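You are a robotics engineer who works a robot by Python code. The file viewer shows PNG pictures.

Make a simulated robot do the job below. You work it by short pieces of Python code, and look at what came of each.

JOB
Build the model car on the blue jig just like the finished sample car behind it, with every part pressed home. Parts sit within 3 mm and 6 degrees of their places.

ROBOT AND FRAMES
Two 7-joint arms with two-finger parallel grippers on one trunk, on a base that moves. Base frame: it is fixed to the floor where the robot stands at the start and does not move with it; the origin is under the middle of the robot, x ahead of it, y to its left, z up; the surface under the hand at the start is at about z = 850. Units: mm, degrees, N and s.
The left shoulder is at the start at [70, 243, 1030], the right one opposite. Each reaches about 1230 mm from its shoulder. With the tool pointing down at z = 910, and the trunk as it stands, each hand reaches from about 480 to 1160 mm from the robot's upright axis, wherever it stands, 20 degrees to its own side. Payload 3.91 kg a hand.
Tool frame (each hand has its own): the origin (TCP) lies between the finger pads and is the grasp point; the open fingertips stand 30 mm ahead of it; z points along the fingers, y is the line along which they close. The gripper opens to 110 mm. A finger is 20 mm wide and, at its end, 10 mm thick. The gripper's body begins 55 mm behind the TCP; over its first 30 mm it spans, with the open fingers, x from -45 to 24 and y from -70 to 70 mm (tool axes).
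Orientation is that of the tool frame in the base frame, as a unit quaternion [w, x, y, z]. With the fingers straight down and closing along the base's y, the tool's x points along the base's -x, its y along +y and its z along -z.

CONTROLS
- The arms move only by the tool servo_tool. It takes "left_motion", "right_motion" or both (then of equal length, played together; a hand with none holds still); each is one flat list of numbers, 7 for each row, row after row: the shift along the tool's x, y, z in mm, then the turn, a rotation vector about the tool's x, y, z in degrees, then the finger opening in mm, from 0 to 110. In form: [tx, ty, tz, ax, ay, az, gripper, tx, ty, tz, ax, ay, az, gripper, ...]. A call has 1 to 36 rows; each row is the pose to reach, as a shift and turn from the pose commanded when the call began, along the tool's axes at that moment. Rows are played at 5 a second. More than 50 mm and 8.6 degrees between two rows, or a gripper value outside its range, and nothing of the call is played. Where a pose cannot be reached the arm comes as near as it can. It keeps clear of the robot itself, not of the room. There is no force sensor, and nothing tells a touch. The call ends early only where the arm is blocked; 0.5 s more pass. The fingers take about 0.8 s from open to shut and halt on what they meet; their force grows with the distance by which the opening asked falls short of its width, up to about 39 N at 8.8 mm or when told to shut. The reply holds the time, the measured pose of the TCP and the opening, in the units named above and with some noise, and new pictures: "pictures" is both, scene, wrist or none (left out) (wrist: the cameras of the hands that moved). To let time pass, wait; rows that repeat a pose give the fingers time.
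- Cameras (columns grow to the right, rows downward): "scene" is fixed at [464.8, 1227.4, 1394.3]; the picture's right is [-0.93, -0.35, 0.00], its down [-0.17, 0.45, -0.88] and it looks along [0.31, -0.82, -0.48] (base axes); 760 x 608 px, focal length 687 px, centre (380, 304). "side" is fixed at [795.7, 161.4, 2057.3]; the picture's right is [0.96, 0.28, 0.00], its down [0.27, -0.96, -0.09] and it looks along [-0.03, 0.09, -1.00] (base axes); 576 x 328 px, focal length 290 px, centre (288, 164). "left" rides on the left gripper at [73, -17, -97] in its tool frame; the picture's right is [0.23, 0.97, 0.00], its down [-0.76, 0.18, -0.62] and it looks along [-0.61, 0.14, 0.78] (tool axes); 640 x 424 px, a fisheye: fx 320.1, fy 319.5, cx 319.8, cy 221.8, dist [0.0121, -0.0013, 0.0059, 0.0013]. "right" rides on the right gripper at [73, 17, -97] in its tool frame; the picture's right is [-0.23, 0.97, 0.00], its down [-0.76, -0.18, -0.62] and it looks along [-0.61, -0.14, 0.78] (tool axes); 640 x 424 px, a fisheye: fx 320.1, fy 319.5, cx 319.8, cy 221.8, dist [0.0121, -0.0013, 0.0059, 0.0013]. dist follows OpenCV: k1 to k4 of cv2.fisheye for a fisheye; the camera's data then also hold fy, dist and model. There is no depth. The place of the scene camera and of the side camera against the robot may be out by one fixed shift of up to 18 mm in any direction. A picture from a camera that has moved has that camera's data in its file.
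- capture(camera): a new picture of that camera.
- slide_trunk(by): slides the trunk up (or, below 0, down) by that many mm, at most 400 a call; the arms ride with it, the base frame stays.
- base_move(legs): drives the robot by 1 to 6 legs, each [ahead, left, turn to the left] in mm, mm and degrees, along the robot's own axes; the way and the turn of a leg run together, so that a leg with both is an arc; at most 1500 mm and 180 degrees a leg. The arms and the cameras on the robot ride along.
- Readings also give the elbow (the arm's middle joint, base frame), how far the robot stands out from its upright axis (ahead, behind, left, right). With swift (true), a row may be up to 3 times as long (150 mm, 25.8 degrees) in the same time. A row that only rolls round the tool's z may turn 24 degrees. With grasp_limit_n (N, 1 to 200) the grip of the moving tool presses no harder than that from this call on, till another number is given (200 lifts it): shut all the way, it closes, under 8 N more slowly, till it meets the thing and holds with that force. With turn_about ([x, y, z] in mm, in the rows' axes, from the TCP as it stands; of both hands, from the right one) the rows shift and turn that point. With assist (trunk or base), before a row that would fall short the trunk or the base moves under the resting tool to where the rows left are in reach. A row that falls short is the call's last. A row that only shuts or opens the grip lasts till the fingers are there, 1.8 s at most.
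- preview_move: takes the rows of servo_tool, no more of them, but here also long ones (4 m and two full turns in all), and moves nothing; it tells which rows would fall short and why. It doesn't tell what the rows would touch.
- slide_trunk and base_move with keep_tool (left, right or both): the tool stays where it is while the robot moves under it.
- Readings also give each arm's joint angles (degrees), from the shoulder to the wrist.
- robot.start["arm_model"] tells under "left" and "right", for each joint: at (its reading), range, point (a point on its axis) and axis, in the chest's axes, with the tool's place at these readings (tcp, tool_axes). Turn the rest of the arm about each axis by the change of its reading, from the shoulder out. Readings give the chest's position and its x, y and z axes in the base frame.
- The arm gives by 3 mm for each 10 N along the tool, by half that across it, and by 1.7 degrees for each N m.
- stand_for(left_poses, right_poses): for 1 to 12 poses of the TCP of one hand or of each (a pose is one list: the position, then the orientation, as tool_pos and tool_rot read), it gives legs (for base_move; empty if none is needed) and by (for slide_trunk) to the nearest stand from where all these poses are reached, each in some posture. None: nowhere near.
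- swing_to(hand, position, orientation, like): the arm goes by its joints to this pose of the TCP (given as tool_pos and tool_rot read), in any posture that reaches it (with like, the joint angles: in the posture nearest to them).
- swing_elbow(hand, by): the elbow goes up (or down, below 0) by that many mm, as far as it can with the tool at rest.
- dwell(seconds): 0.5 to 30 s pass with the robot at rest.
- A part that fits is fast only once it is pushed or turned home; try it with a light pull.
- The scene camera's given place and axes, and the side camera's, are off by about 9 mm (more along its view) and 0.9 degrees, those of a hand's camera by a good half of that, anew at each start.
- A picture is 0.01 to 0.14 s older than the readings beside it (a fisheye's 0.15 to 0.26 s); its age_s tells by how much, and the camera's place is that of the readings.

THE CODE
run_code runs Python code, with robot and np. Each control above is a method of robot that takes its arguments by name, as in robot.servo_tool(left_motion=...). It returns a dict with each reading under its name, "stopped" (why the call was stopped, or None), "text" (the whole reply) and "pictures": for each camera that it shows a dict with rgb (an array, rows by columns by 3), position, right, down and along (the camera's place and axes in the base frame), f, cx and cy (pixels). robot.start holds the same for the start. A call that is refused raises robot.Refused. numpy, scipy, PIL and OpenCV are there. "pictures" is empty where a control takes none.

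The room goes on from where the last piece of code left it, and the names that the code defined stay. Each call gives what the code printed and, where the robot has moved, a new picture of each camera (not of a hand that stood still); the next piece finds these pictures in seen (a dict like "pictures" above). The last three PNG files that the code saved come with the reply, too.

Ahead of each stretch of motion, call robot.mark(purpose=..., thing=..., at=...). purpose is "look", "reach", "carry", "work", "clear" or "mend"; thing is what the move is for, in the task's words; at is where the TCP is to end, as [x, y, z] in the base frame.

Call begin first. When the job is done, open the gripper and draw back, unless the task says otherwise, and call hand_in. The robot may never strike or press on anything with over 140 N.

Request:
begin()

```text
The code runs in /workdir/runs/start0.
time_s: 0.0
left_tool_pos: [655.5, 640.9, 1181.8]
left_tool_rot: [0.0, 0.0, 1.0, 0.0]
left_gripper_width: 109.8
left_joint angles: [133.7, 73.6, -105.4, 91.8, 103.1, -115.8, 19.5]
left_elbow: [211.3, 750.3, 1150.5]
right_tool_pos: [893.9, -145.8, 1192.0]
right_tool_rot: [-0.001, 0.0, 1.0, -0.001]
right_gripper_width: 109.7
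right_joint angles: [105.2, 26.6, -74.1, 70.4, -84.3, 115.4, -133.0]
right_elbow: [551.1, -453.5, 1170.5]
trunk travel left (down, up): [-475.0, 465.0]
robot x, y, heading: [-1.7, 1.1, -0.2]
stands out: [961.0, 270.0, 833.0, 544.0]
chest position: [9.8, 4.0, 1030.4]
chest axes: [[1.0, 0.0, -0.0093], [0.0, 1.0, -0.0031], [0.0093, 0.0031, 1.0]]
at 0 s; pictures: scene, right, left, side
```

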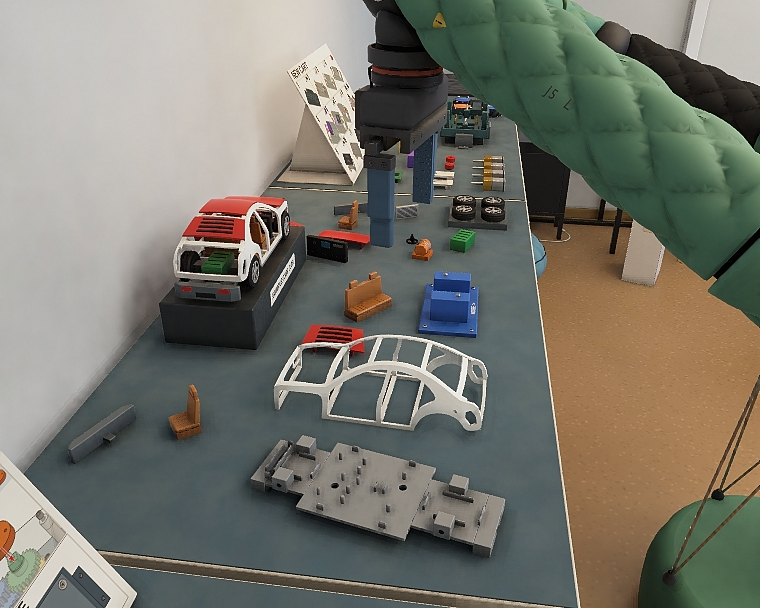

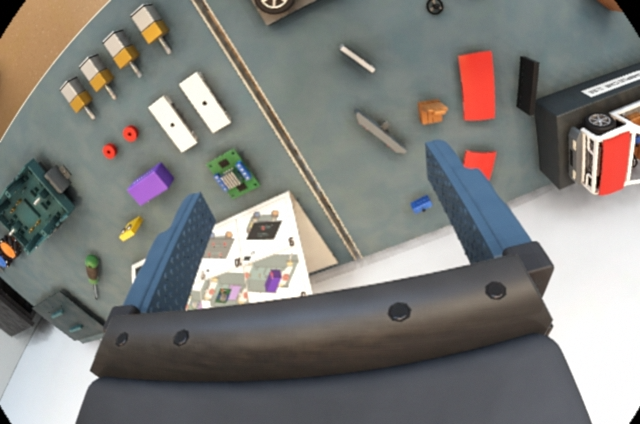

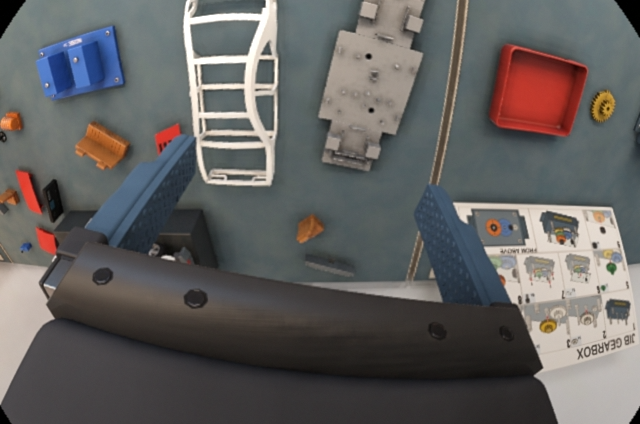

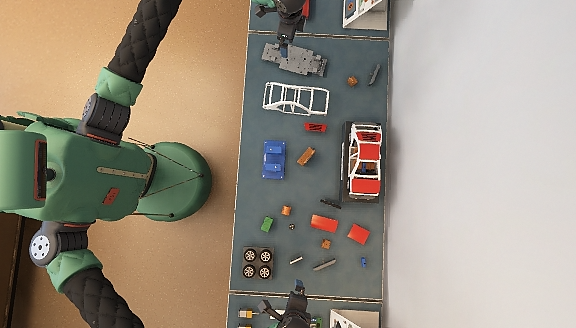

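```python
from PIL import Image
import cv2, json
print(robot.start.keys())
for k,v in robot.start['pictures'].items():
    print(k, {a:(b if a!='rgb' else b.shape) for a,b in v.items()})
print(robot.start['arm_model'])
def crop(p, box, s, name):
    im=Image.fromarray(p['rgb'] if isinstance(p,dict) else p).crop(box)
    im=im.resize((int(im.width*s),int(im.height*s)),Image.LANCZOS); im.save(name)
P=robot.start['pictures']
crop(P['scene'],(140,170,540,370),3.5,'a.png')
crop(P['side'],(220,20,420,310),5,'b.png')
crop(P['scene'],(40,310,540,570),3,'c.png')
```

```text
dict_keys(['stopped', 'text', 'time_s', 'left_tool_pos', 'left_tool_rot', 'left_gripper_width', 'left_joint angles', 'left_elbow', 'right_tool_pos', 'right_tool_rot', 'right_gripper_width', 'right_joint angles', 'right_elbow', 'trunk travel left (down, up)', 'robot x, y, heading', 'stands out', 'chest position', 'chest axes', 'pictures', 'arm_model'])
scene {'position': array([ 464.8, 1227.4, 1394.3]), 'right': array([-0.9349, -0.3548,  0.    ]), 'down': array([-0.1703,  0.4488, -0.8773]), 'along': array([ 0.3112, -0.8202, -0.48  ]), 'f': 686.9, 'cx': 380.0, 'cy': 304.0, 'age_s': 0.093, 'rgb': (608, 760, 3)}
right {'position': array([ 818.8, -127.5, 1289.6]), 'right': array([ 0.2273,  0.9738, -0.0032]), 'down': array([ 0.7628, -0.1761,  0.6222]), 'along': array([ 0.6053, -0.1438, -0.7829]), 'f': 320.1, 'cx': 319.8, 'cy': 221.8, 'fy': 319.5, 'dist': array([ 0.0121, -0.0013,  0.0059,  0.0013]), 'model': 'fisheye', 'age_s': 0.258, 'rgb': (424, 640, 3)}
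left {'position': array([ 580.2,  622.7, 1278.6]), 'right': array([-2.277e-01,  9.738e-01,  9.000e-04]), 'down': array([0.7622, 0.1777, 0.6224]), 'along': array([ 0.606 ,  0.1425, -0.7826]), 'f': 320.1, 'cx': 319.8, 'cy': 221.8, 'fy': 319.5, 'dist': array([ 0.0121, -0.0013,  0.0059,  0.0013]), 'model': 'fisheye', 'age_s': 0.224, 'rgb': (424, 640, 3)}
side {'position': array([ 795.7,  161.4, 2057.3]), 'right': array([0.9612, 0.2759, 0.    ]), 'down': array([ 0.2747, -0.957 , -0.0937]), 'along': array([-0.0259,  0.0901, -0.9956]), 'f': 290.0, 'cx': 288.0, 'cy': 164.0, 'age_s': 0.093, 'rgb': (328, 576, 3)}
{'left': {'at': [133.74, 73.61, -105.41, 91.75, 103.11, -115.77, 19.49], 'range': [[-66.0, 170.0], [-23.0, 147.0], [-147.0, 147.0], [2.0, 144.0], [-164.0, 164.0], [-115.0, 115.0], [-172.0, 172.0]], 'point': [[60.4, 152.6, 1.8], [60.4, 239.3, 2.1], [93.2, 394.8, 34.5], [201.2, 747.6, 127.1], [344.0, 734.5, 206.6], [629.5, 631.8, 358.7], [630.5, 632.1, 303.7]], 'axis': [[0.0, -1.0, -0.0031], [-0.698, -0.0023, 0.7161], [-0.2021, -0.9587, -0.2], [0.4904, 0.0777, -0.868], [-0.8412, 0.3027, -0.4481], [-0.3332, -0.9428, -0.0114], [-0.0178, -0.0057, 0.9998]], 'slides': [False, False, False, False, False, False, False], 'tcp': [632.9, 632.8, 168.7], 'tool_axes': [[-0.9998, -0.0003, -0.0178], [-0.0004, 1.0, 0.0057], [0.0178, 0.0057, -0.9998]]}, 'right': {'at': [105.24, 26.57, -74.09, 70.41, -84.27, 115.36, -132.97], 'range': [[-66.0, 170.0], [-23.0, 147.0], [-147.0, 147.0], [2.0, 144.0], [-164.0, 164.0], [-115.0, 115.0], [-172.0, 172.0]], 'point': [[60.4, -159.1, 0.8], [60.4, -245.7, 0.5], [200.1, -318.4, 39.8], [538.5, -456.1, 145.5], [661.6, -377.2, 219.8], [868.1, -153.5, 370.0], [869.1, -153.3, 315.0]], 'axis': [[0.0, -1.0, -0.0031], [0.2718, 0.003, -0.9623], [0.8607, -0.448, 0.2417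], [-0.3794, -0.2481, 0.8914], [0.6083, 0.659, 0.4423], [-0.7315, 0.6818, -0.0096], [0.0177, 0.0049, -0.9998]], 'slides': [False, False, False, False, False, False, False], 'tcp': [871.4, -152.6, 180.0], 'tool_axes': [[-0.9998, 0.0002, -0.0177], [0.0001, 1.0, 0.0049], [0.0177, 0.0049, -0.9998]]}}
at 0 s; pictures: a.png, b.png, c.png
```

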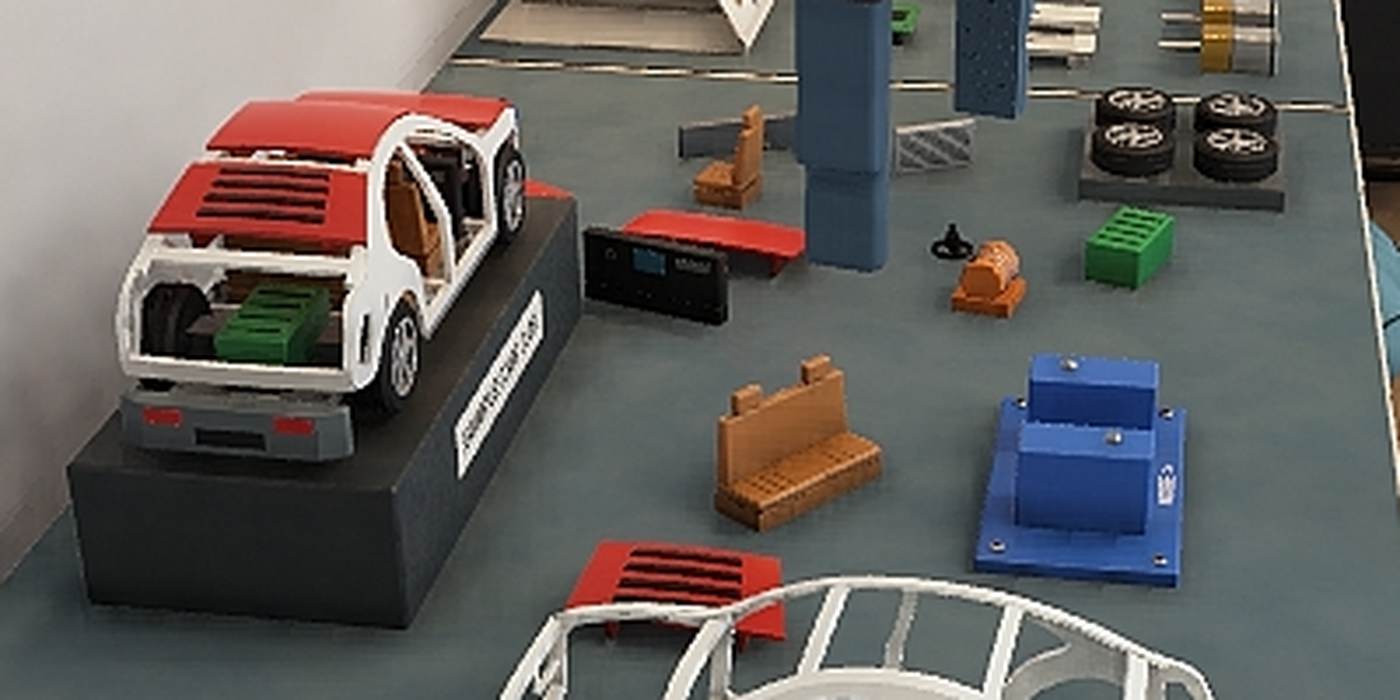

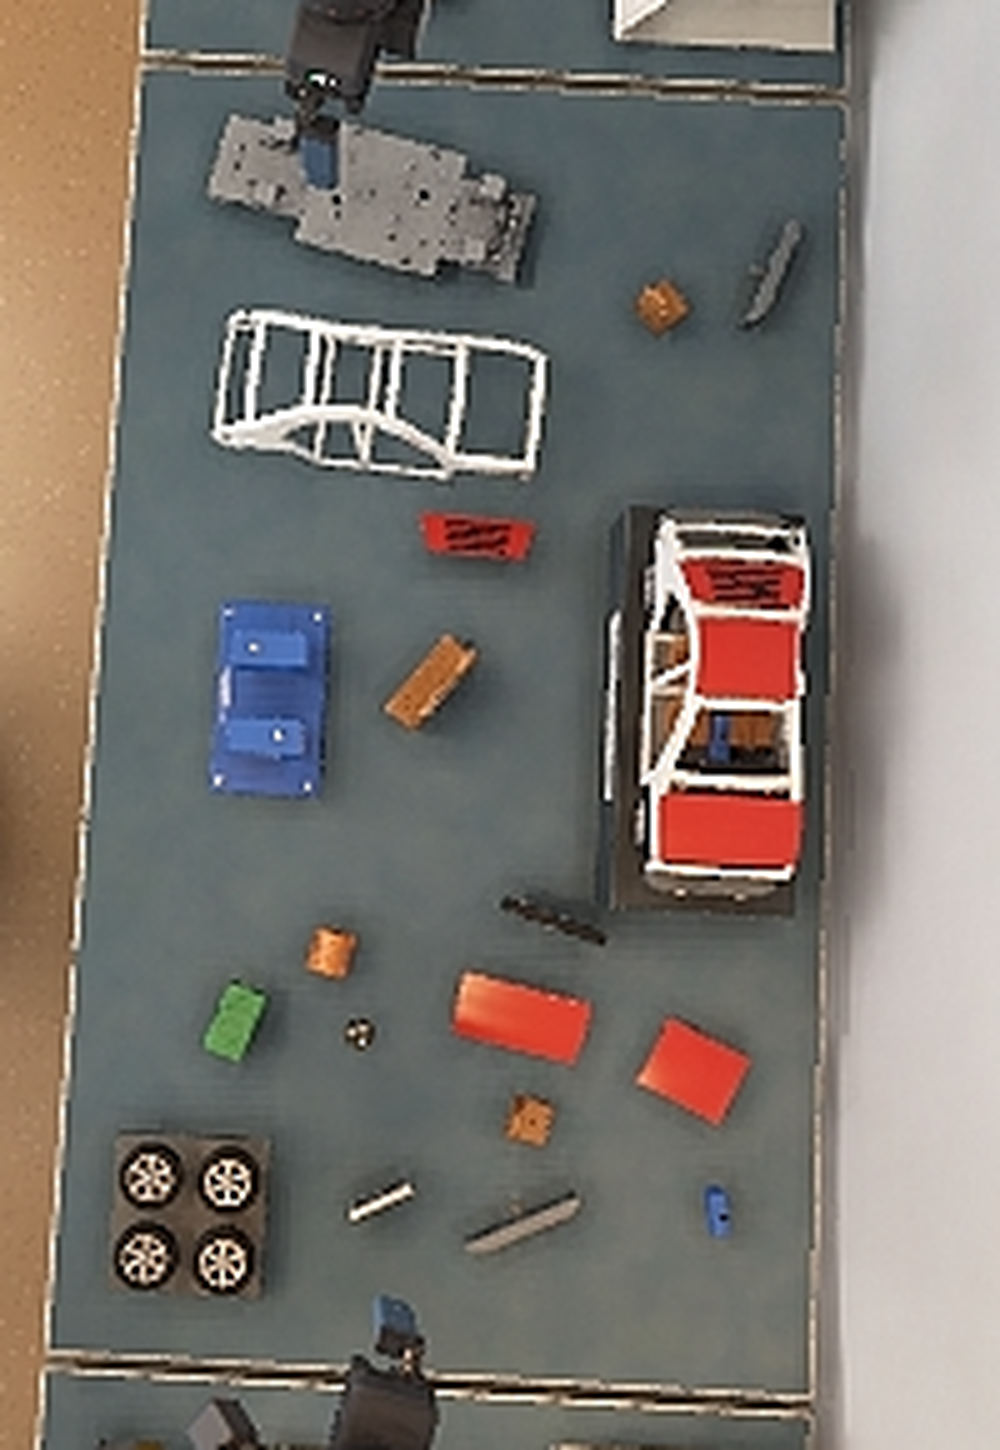

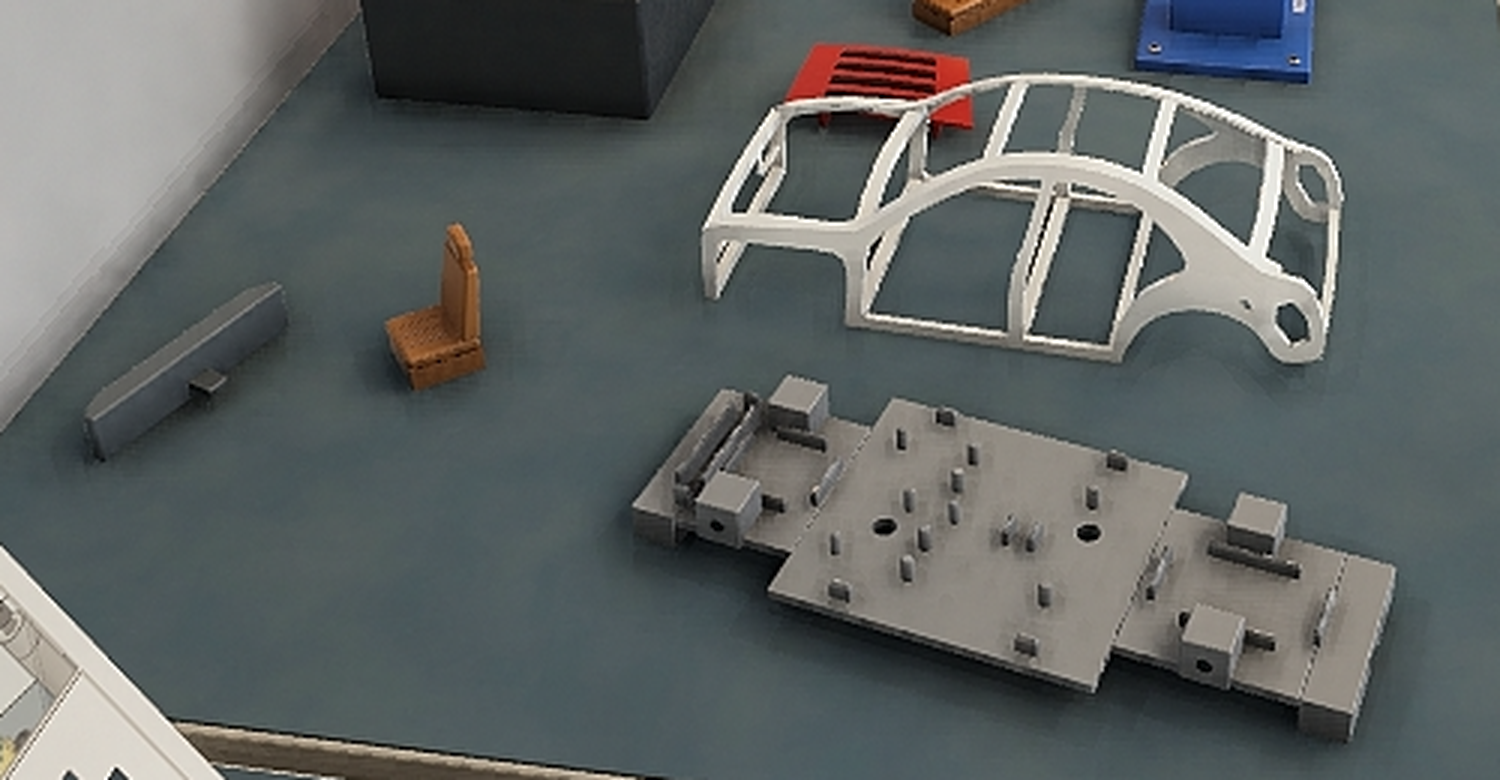

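```python
import time, pickle
from scipy.spatial.transform import Rotation as Rot, Slerp
from scipy.optimize import least_squares
np.set_printoptions(precision=2, suppress=True, linewidth=160)
def camR(p): 
    M=np.array([p['right'],p['down'],p['along']],float)
    u,s,vt=np.linalg.svd(M); return u@vt
def proj(p,X):
    X=np.atleast_2d(np.array(X,float)); c=(X-p['position'])@camR(p).T
    if p.get('model')=='fisheye':
        r=np.hypot(c[:,0],c[:,1]); th=np.arctan2(r,c[:,2]); k=p['dist']
        td=th*(1+k[0]*th**2+k[1]*th**4+k[2]*th**6+k[3]*th**8); s=td/np.maximum(r,1e-9)
        return np.c_[p['cx']+p['f']*s*c[:,0],p['cy']+p['fy']*s*c[:,1]]
    return np.c_[p['cx']+p['f']*c[:,0]/c[:,2],p['cy']+p['f']*c[:,1]/c[:,2]]
def ray(p,uv):
    uv=np.atleast_2d(np.array(uv,float))
    if p.get('model')=='fisheye':
        x=(uv[:,0]-p['cx'])/p['f']; y=(uv[:,1]-p['cy'])/p['fy']; td=np.hypot(x,y); th=td.copy(); k=p['dist']
        for i in range(12): th=td/(1+k[0]*th**2+k[1]*th**4+k[2]*th**6+k[3]*th**8)
        s=np.sin(th)/np.maximum(td,1e-9); c=np.c_[x*s,y*s,np.cos(th)]
    else:
        c=np.c_[(uv[:,0]-p['cx'])/p['f'],(uv[:,1]-p['cy'])/p['f'],np.ones(len(uv))]; c/=np.linalg.norm(c,axis=1)[:,None]
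    return c@camR(p)
def onz(p,uv,z):
    d=ray(p,uv); t=(z-p['position'][2])/d[:,2]; return p['position']+d*t[:,None]
def tri(obs):
    A=np.zeros((3,3));b=np.zeros(3)
    for p,uv in obs:
        d=ray(p,uv)[0]; M=np.eye(3)-np.outer(d,d); A+=M; b+=M@p['position']
    X=np.linalg.solve(A,b); return X,[np.round(proj(p,X)[0]-uv,1) for p,uv in obs]
PIC={}
def grab(cam,n=6,name=None):
    rs=[robot.capture(camera=cam) for i in range(n)]
    ps=[r['pictures'][cam] for r in rs]
    p=dict(ps[-1]); p['rgbf']=np.mean([q['rgb'].astype(np.float32) for q in ps],0); p['rgb']=np.clip(p['rgbf']+.5,0,255).astype(np.uint8)
    for k in ['position','right','down','along']: p[k]=np.mean([q[k] for q in ps],0)
    p['cam']=cam; p['rs']=[{k:v for k,v in r.items() if k not in('pictures','text')} for r in rs]
    if name: PIC[name]=p
    return p
t=time.time()
r=robot.capture(camera='scene'); print(r['text'], time.time()-t)
for c in ['scene','side','left','right']:
    p=grab(c,8,c+'0'); print(c,p['position'],[q.get('time_s') for q in p['rs']])
print(time.time()-t)
crop(PIC['scene0'],(150,180,330,350),7,'a.png')
crop(PIC['right0'],(320,0,640,230),4.5,'b.png')
crop(PIC['left0'],(0,0,460,290),3.3,'c.png')
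```

```text
taken 1.6245644092559814
scene [ 464.8 1227.4 1394.3] [None, None, None, None, None, None, None, None]
side [ 795.7  161.4 2057.3] [None, None, None, None, None, None, None, None]
left [ 580.2  622.7 1278.6] [None, None, None, None, None, None, None, None]
right [ 818.8 -127.5 1289.6] [None, None, None, None, None, None, None, None]
28.04046654701233
at 0 s; pictures: a.png, b.png, c.png
```

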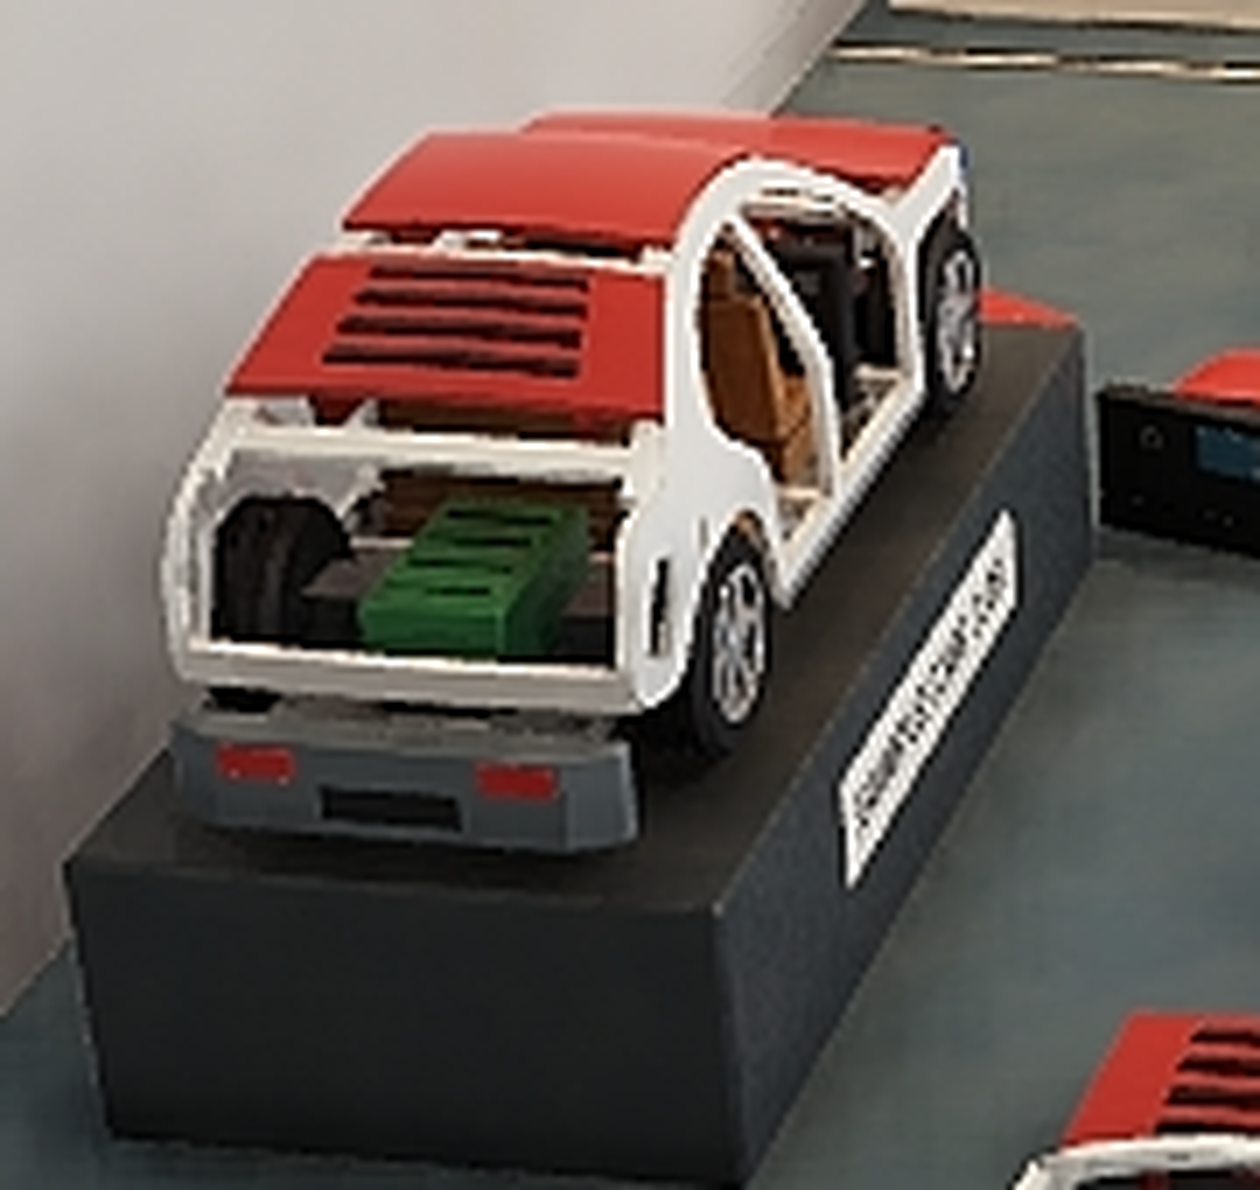

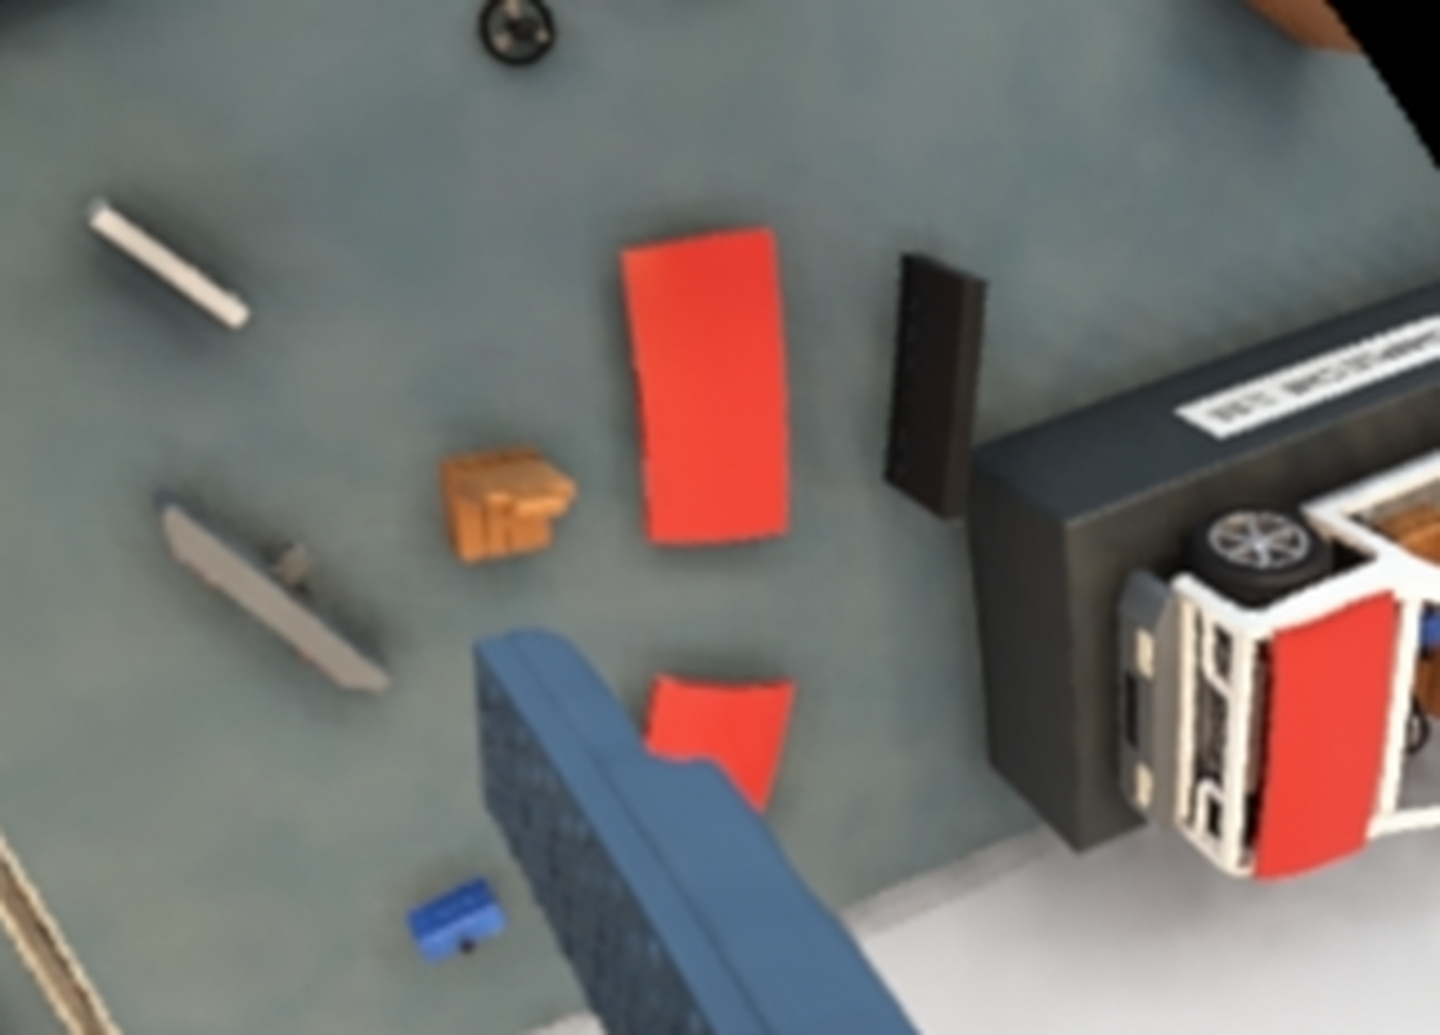

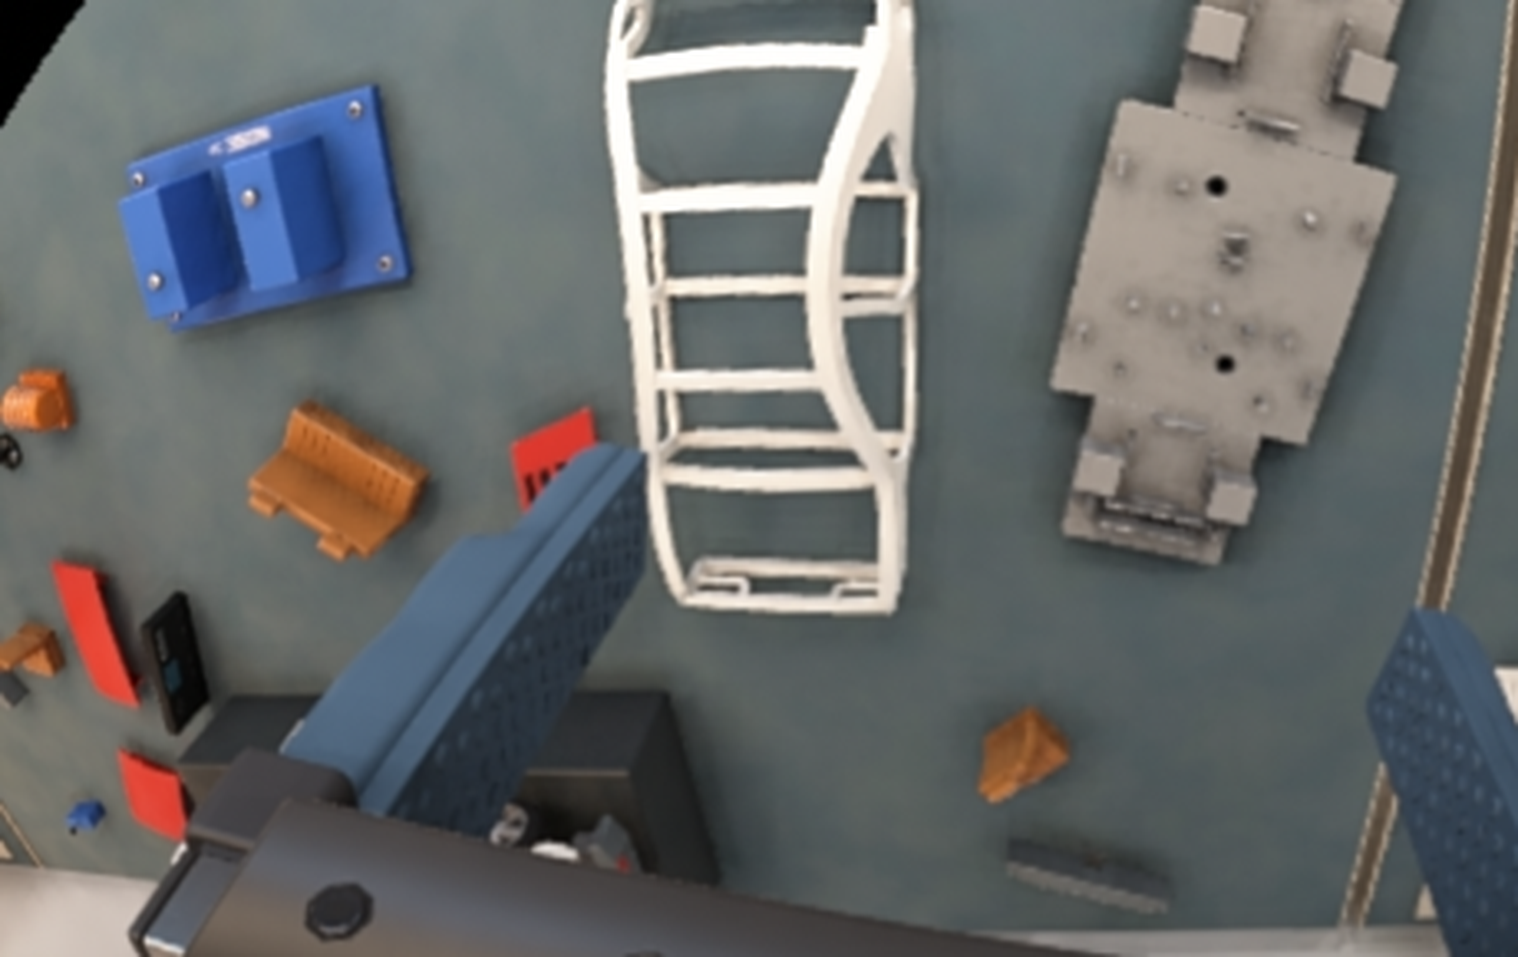

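```python
from PIL import ImageDraw, ImageFont
try: FONT=ImageFont.load_default(size=14)
except Exception as e: FONT=ImageFont.load_default()
def src(p): return p['rgbf'] if 'rgbf' in p else p['rgb'].astype(np.float32)
def tone(a,gamma=1.0,gain=1.0): return np.clip(255*(np.clip(a*gain,0,255)/255)**gamma,0,255).astype(np.uint8)
def sharp(a,amt=0.8,sig=1.0): return a+amt*(a-cv2.GaussianBlur(a,(0,0),sig))
def zoom(p,box,s,name=None,step=None,pts=None,segs=None,gamma=1.0,gain=1.0,sh=0):
    x0,y0,x1,y1=box; W=int((x1-x0)*s);H=int((y1-y0)*s)
    mx,my=np.meshgrid(x0+np.arange(W)/s,y0+np.arange(H)/s)
    a=src(p)
    if sh: a=sharp(a,sh)
    a=cv2.remap(a,(mx-0.5).astype(np.float32),(my-0.5).astype(np.float32),cv2.INTER_CUBIC)
    im=Image.fromarray(tone(a,gamma,gain)); d=ImageDraw.Draw(im)
    step=step or (10 if s>=4 else 20 if s>=2 else 50)
    for x in range(int(np.ceil(x0/step)*step),int(x1),step):
        d.line([((x-x0)*s,0),((x-x0)*s,8)],fill='yellow'); d.text(((x-x0)*s+2,8),str(x),fill='yellow',font=FONT)
    for y in range(int(np.ceil(y0/step)*step),int(y1),step):
        d.line([(0,(y-y0)*s),(8,(y-y0)*s)],fill='yellow'); d.text((10,(y-y0)*s-7),str(y),fill='yellow',font=FONT)
    if pts is not None:
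        for u,v in pts:
            X=(u-x0)*s;Y=(v-y0)*s; d.line([(X-5,Y),(X+5,Y)],fill='cyan'); d.line([(X,Y-5),(X,Y+5)],fill='cyan')
    if segs is not None:
        for sg in segs:
            col='lime'
            if len(sg)==3: col=sg[2]
            q=proj(p,np.linspace(sg[0],sg[1],8)); d.line([((u-x0)*s,(v-y0)*s) for u,v in q],fill=col)
    if name: im.save(name)
    return im
def plane(p,O,U,V,ur,vr,s,name=None,step=10,gamma=1.0,gain=1.0,grid=False,sh=0,pts=None):
    # picture of plane O+u*U+v*V ; u grows to the right, v grows upward
    O,U,V=[np.array(a,float) for a in (O,U,V)]
    W=int((ur[1]-ur[0])*s);H=int((vr[1]-vr[0])*s)
    uu,vv=np.meshgrid(ur[0]+np.arange(W)/s,vr[1]-np.arange(H)/s)
    q=proj(p,O+uu.reshape(-1,1)*U+vv.reshape(-1,1)*V).reshape(H,W,2).astype(np.float32)-0.5
    a=src(p)
    if sh: a=sharp(a,sh)
    a=cv2.remap(a,q[...,0],q[...,1],cv2.INTER_CUBIC)
    im=Image.fromarray(tone(a,gamma,gain)); d=ImageDraw.Draw(im,'RGBA')
    for u in range(int(np.ceil(ur[0]/step)*step),int(ur[1])+1,step):
        X=(u-ur[0])*s; d.line([(X,0),(X,8)],fill='yellow'); d.text((X+2,8),str(u),fill='yellow',font=FONT)
        if grid: d.line([(X,0),(X,H)],fill=(255,255,0,60))
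    for v in range(int(np.ceil(vr[0]/step)*step),int(vr[1])+1,step):
        Y=(vr[1]-v)*s; d.line([(0,Y),(8,Y)],fill='yellow'); d.text((10,Y-7),str(v),fill='yellow',font=FONT)
        if grid: d.line([(0,Y),(W,Y)],fill=(255,255,0,60))
    if pts is not None:
        for u,v in pts:
            X=(u-ur[0])*s;Y=(vr[1]-v)*s; d.line([(X-5,Y),(X+5,Y)],fill='cyan'); d.line([(X,Y-5),(X,Y+5)],fill='cyan')
    if name: im.save(name)
    return im
def top(p,z,xr,yr,s,name=None,**k): return plane(p,[0,0,z],[1,0,0],[0,1,0],xr,yr,s,name,**k)
def hcat(ims,name=None):
    im=Image.new('RGB',(sum(i.width+4 for i in ims),max(i.height for i in ims)));x=0
    for i in ims: im.paste(i,(x,0));x+=i.width+4
    if name: im.save(name)
    return im
def vcat(ims,name=None):
    im=Image.new('RGB',(max(i.width for i in ims),sum(i.height+4 for i in ims)));x=0
    for i in ims: im.paste(i,(0,x));x+=i.height+4
    if name: im.save(name)
    return im
hcat([top(PIC[c],850,(550,1250),(-350,800),1.0,step=50,grid=True) for c in ['side0','scene0']],'a.png')
hcat([top(PIC[c],850,(550,1250),(-350,800),1.0,step=50,grid=True) for c in ['left0','right0']],'b.png')
zoom(PIC['left0'],(30,20,130,105),10,'c.png',sh=1)
```

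```text
at 0 s; pictures: a.png, b.png, c.png
```

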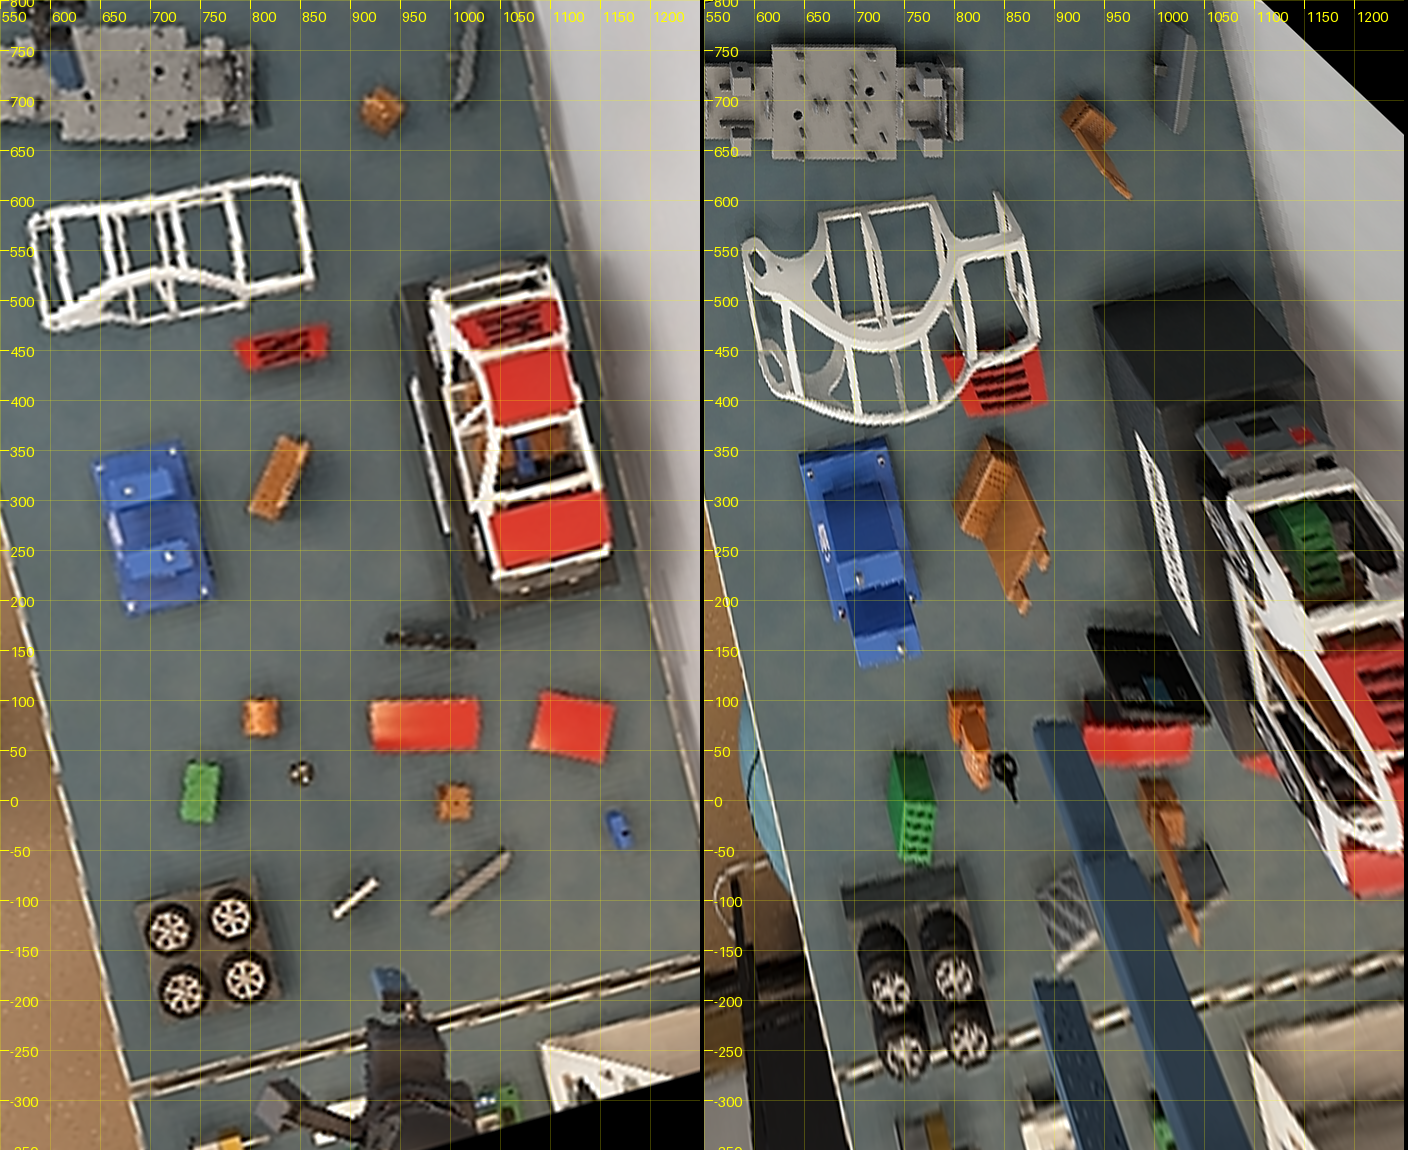

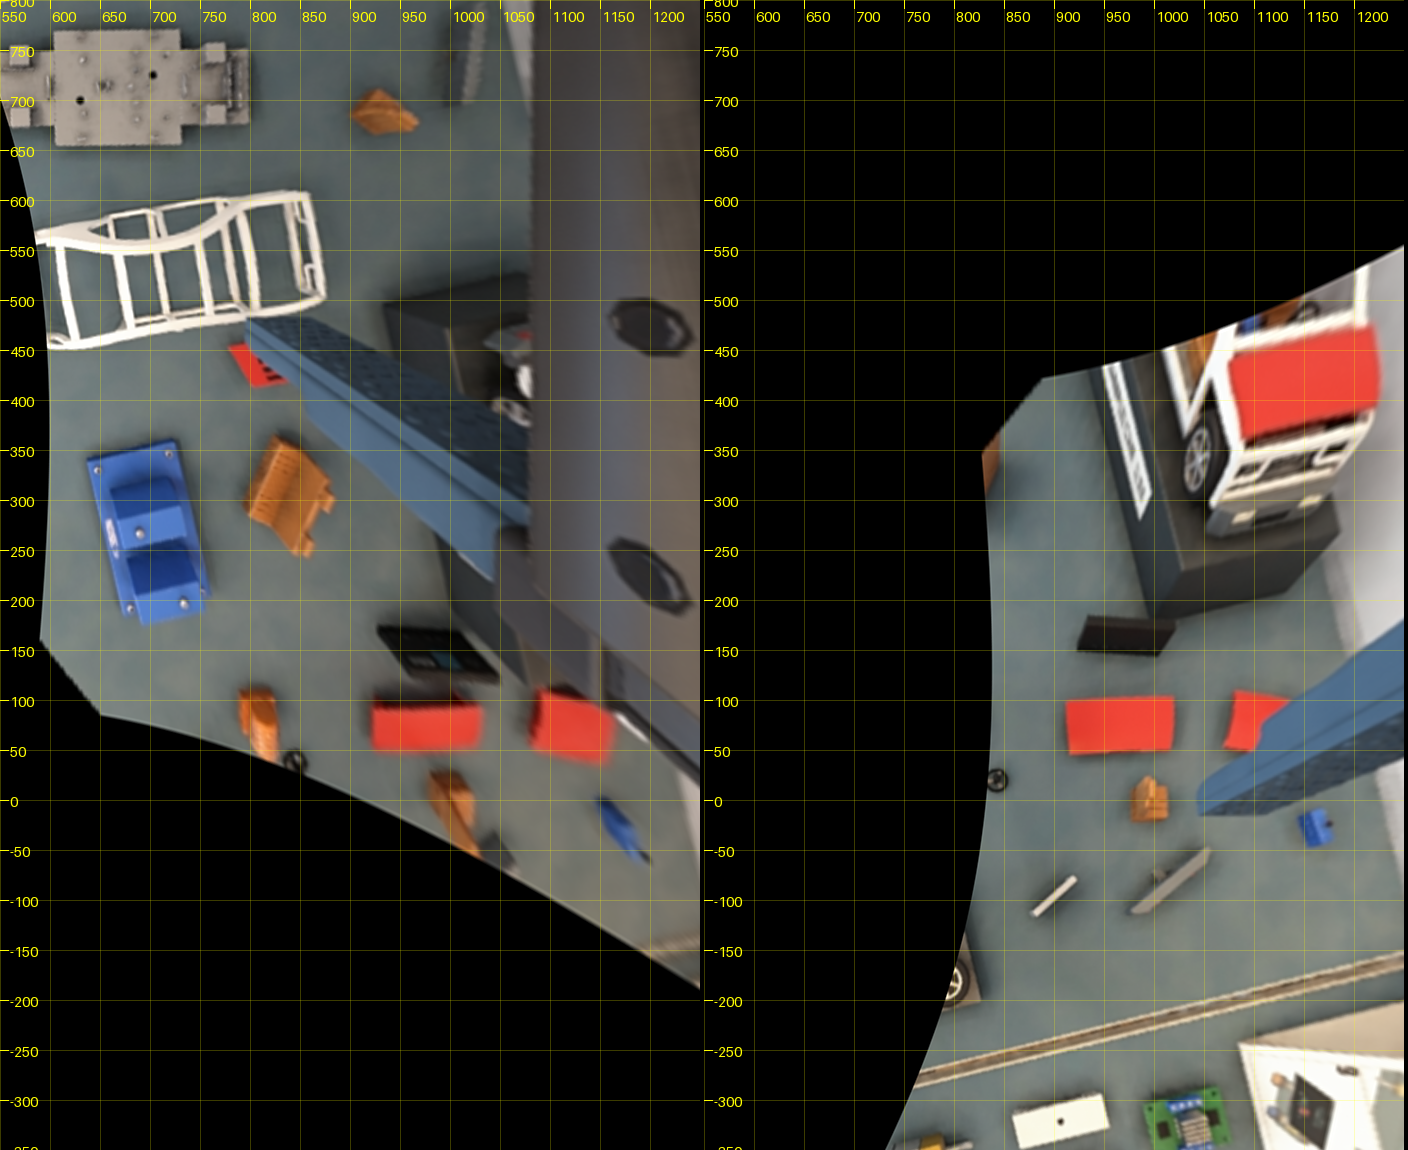

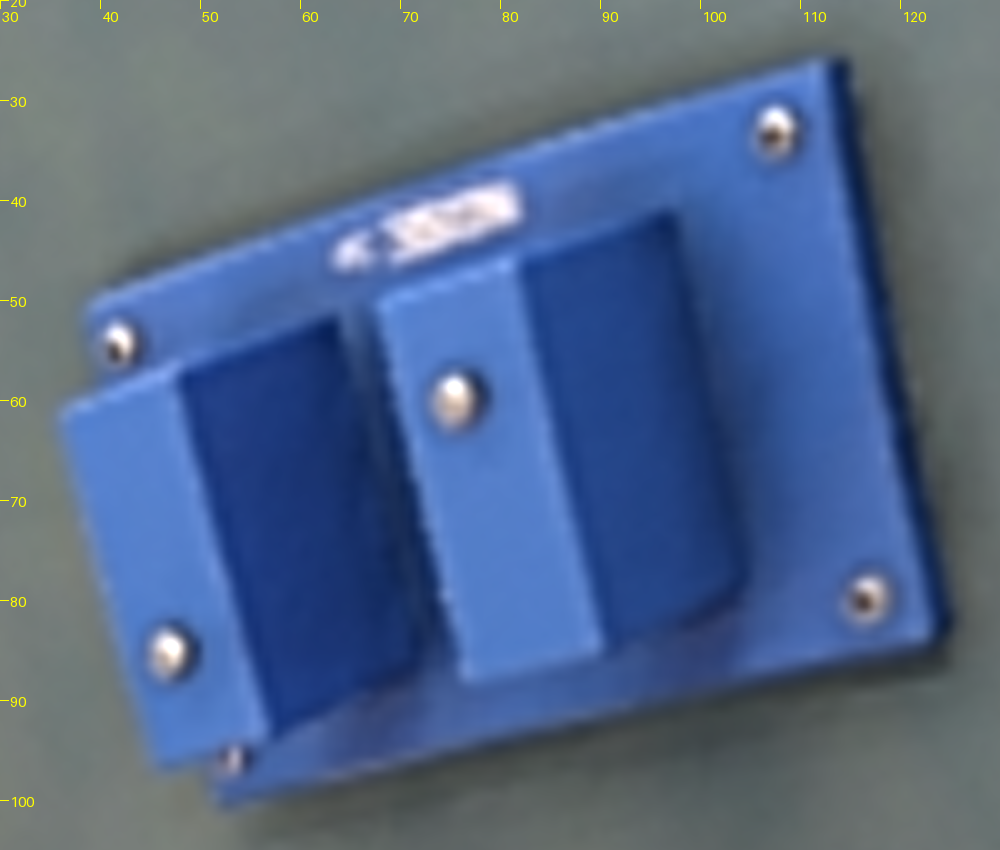

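```python
def q2R(q): return Rot.from_quat([q[1],q[2],q[3],q[0]]).as_matrix()
def R2q(R):
    q=Rot.from_matrix(R).as_quat(); return [float(q[3]),float(q[0]),float(q[1]),float(q[2])]
def rz(a): return Rot.from_euler('z',a,degrees=True).as_matrix()
def ry(a): return Rot.from_euler('y',a,degrees=True).as_matrix()
def rx(a): return Rot.from_euler('x',a,degrees=True).as_matrix()
def rv(v): return Rot.from_rotvec(np.array(v,float),degrees=True).as_matrix()
def logR(R): return Rot.from_matrix(R).as_rotvec(degrees=True)
DOWN=np.diag([-1.,1,-1])
def ori(yaw,tilt=0,roll=0):
    # yaw: heading in which the hand camera looks; tilt>0: fingers lean toward that heading
    return rz(yaw)@ry(-tilt)@rx(roll)@DOWN
def ypr(R):
    a=Rot.from_matrix(R@DOWN.T).as_euler('ZYX',degrees=True); return np.array([a[0],-a[1],a[2]])
LAST={k:v for k,v in robot.start.items() if k!='pictures'}
def meas(h,r=None):
    r=r or LAST; return np.array(r[h+'_tool_pos'],float),q2R(r[h+'_tool_rot'])
CMD={h:meas(h) for h in('left','right')}; GRIP={'left':110.,'right':110.}
for h in CMD:
    p=PIC[h+'0']; t,R=meas(h); print(h,R.T@(p['position']-t), camR(p)@R)
def P7(p,R): return [float(x) for x in p]+R2q(R)
print(robot.stand_for(left_poses=[P7([660,713,885],ori(0)),P7([1015,740,885],ori(-7)),P7([700,273,950],ori(-76.5)),P7([700,273,1050],ori(-76.5))],
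  right_poses=[P7([1163,-28,885],ori(-60)),P7([1163,-28,960],ori(-60)),P7([1118,75,885],ori(0)),P7([700,273,950],ori(-76.5)),P7([720,-130,900],ori(0))]))
S,D=PIC['scene0'],PIC['side0']
print(onz(S,[[165,342],[254,349]],850))
print(tri([(S,(252.6,309.7)),(PIC['left0'],(190,233))]))
print(tri([(S,(458.2,295)),(PIC['left0'],(75.5,60)),(D,(270.6,149.4))]))
print(tri([(S,(445.5,274.3)),(PIC['left0'],(46.8,85)),(D,(275.5,167.1))]))
```

```text
left [ 75.3 -18.2 -96.8] [[ 0.23  0.97 -0.  ]
 [-0.76  0.18 -0.62]
 [-0.61  0.14  0.78]]
right [ 75.3   18.1  -97.49] [[-0.23  0.97  0.  ]
 [-0.76 -0.18 -0.62]
 [-0.61 -0.14  0.78]]
{'stopped': None, 'text': 'legs: [[225.0, 225.0, 0.0], [0.0, 0.0, 15.0]]\nby: 0.0', 'legs': [[225.0, 225.0, 0.0], [0.0, 0.0, 15.0]], 'by': 0.0, 'pictures': {}}
[[1076.98  522.67  850.  ]
 [ 942.36  492.47  850.  ]]
(array([934.44, 493.84, 915.75]), [array([1.7, 1.8]), array([-0.4,  2.2])])
(array([681.61, 304.27, 895.  ]), [array([2.3, 0.5]), array([0.2, 2.5]), array([ 0., -0.])])
(array([720.63, 240.71, 894.52]), [array([2. , 0.5]), array([0.2, 2.1]), array([ 0., -0.])])
at 0 s; pictures: scene, side
```

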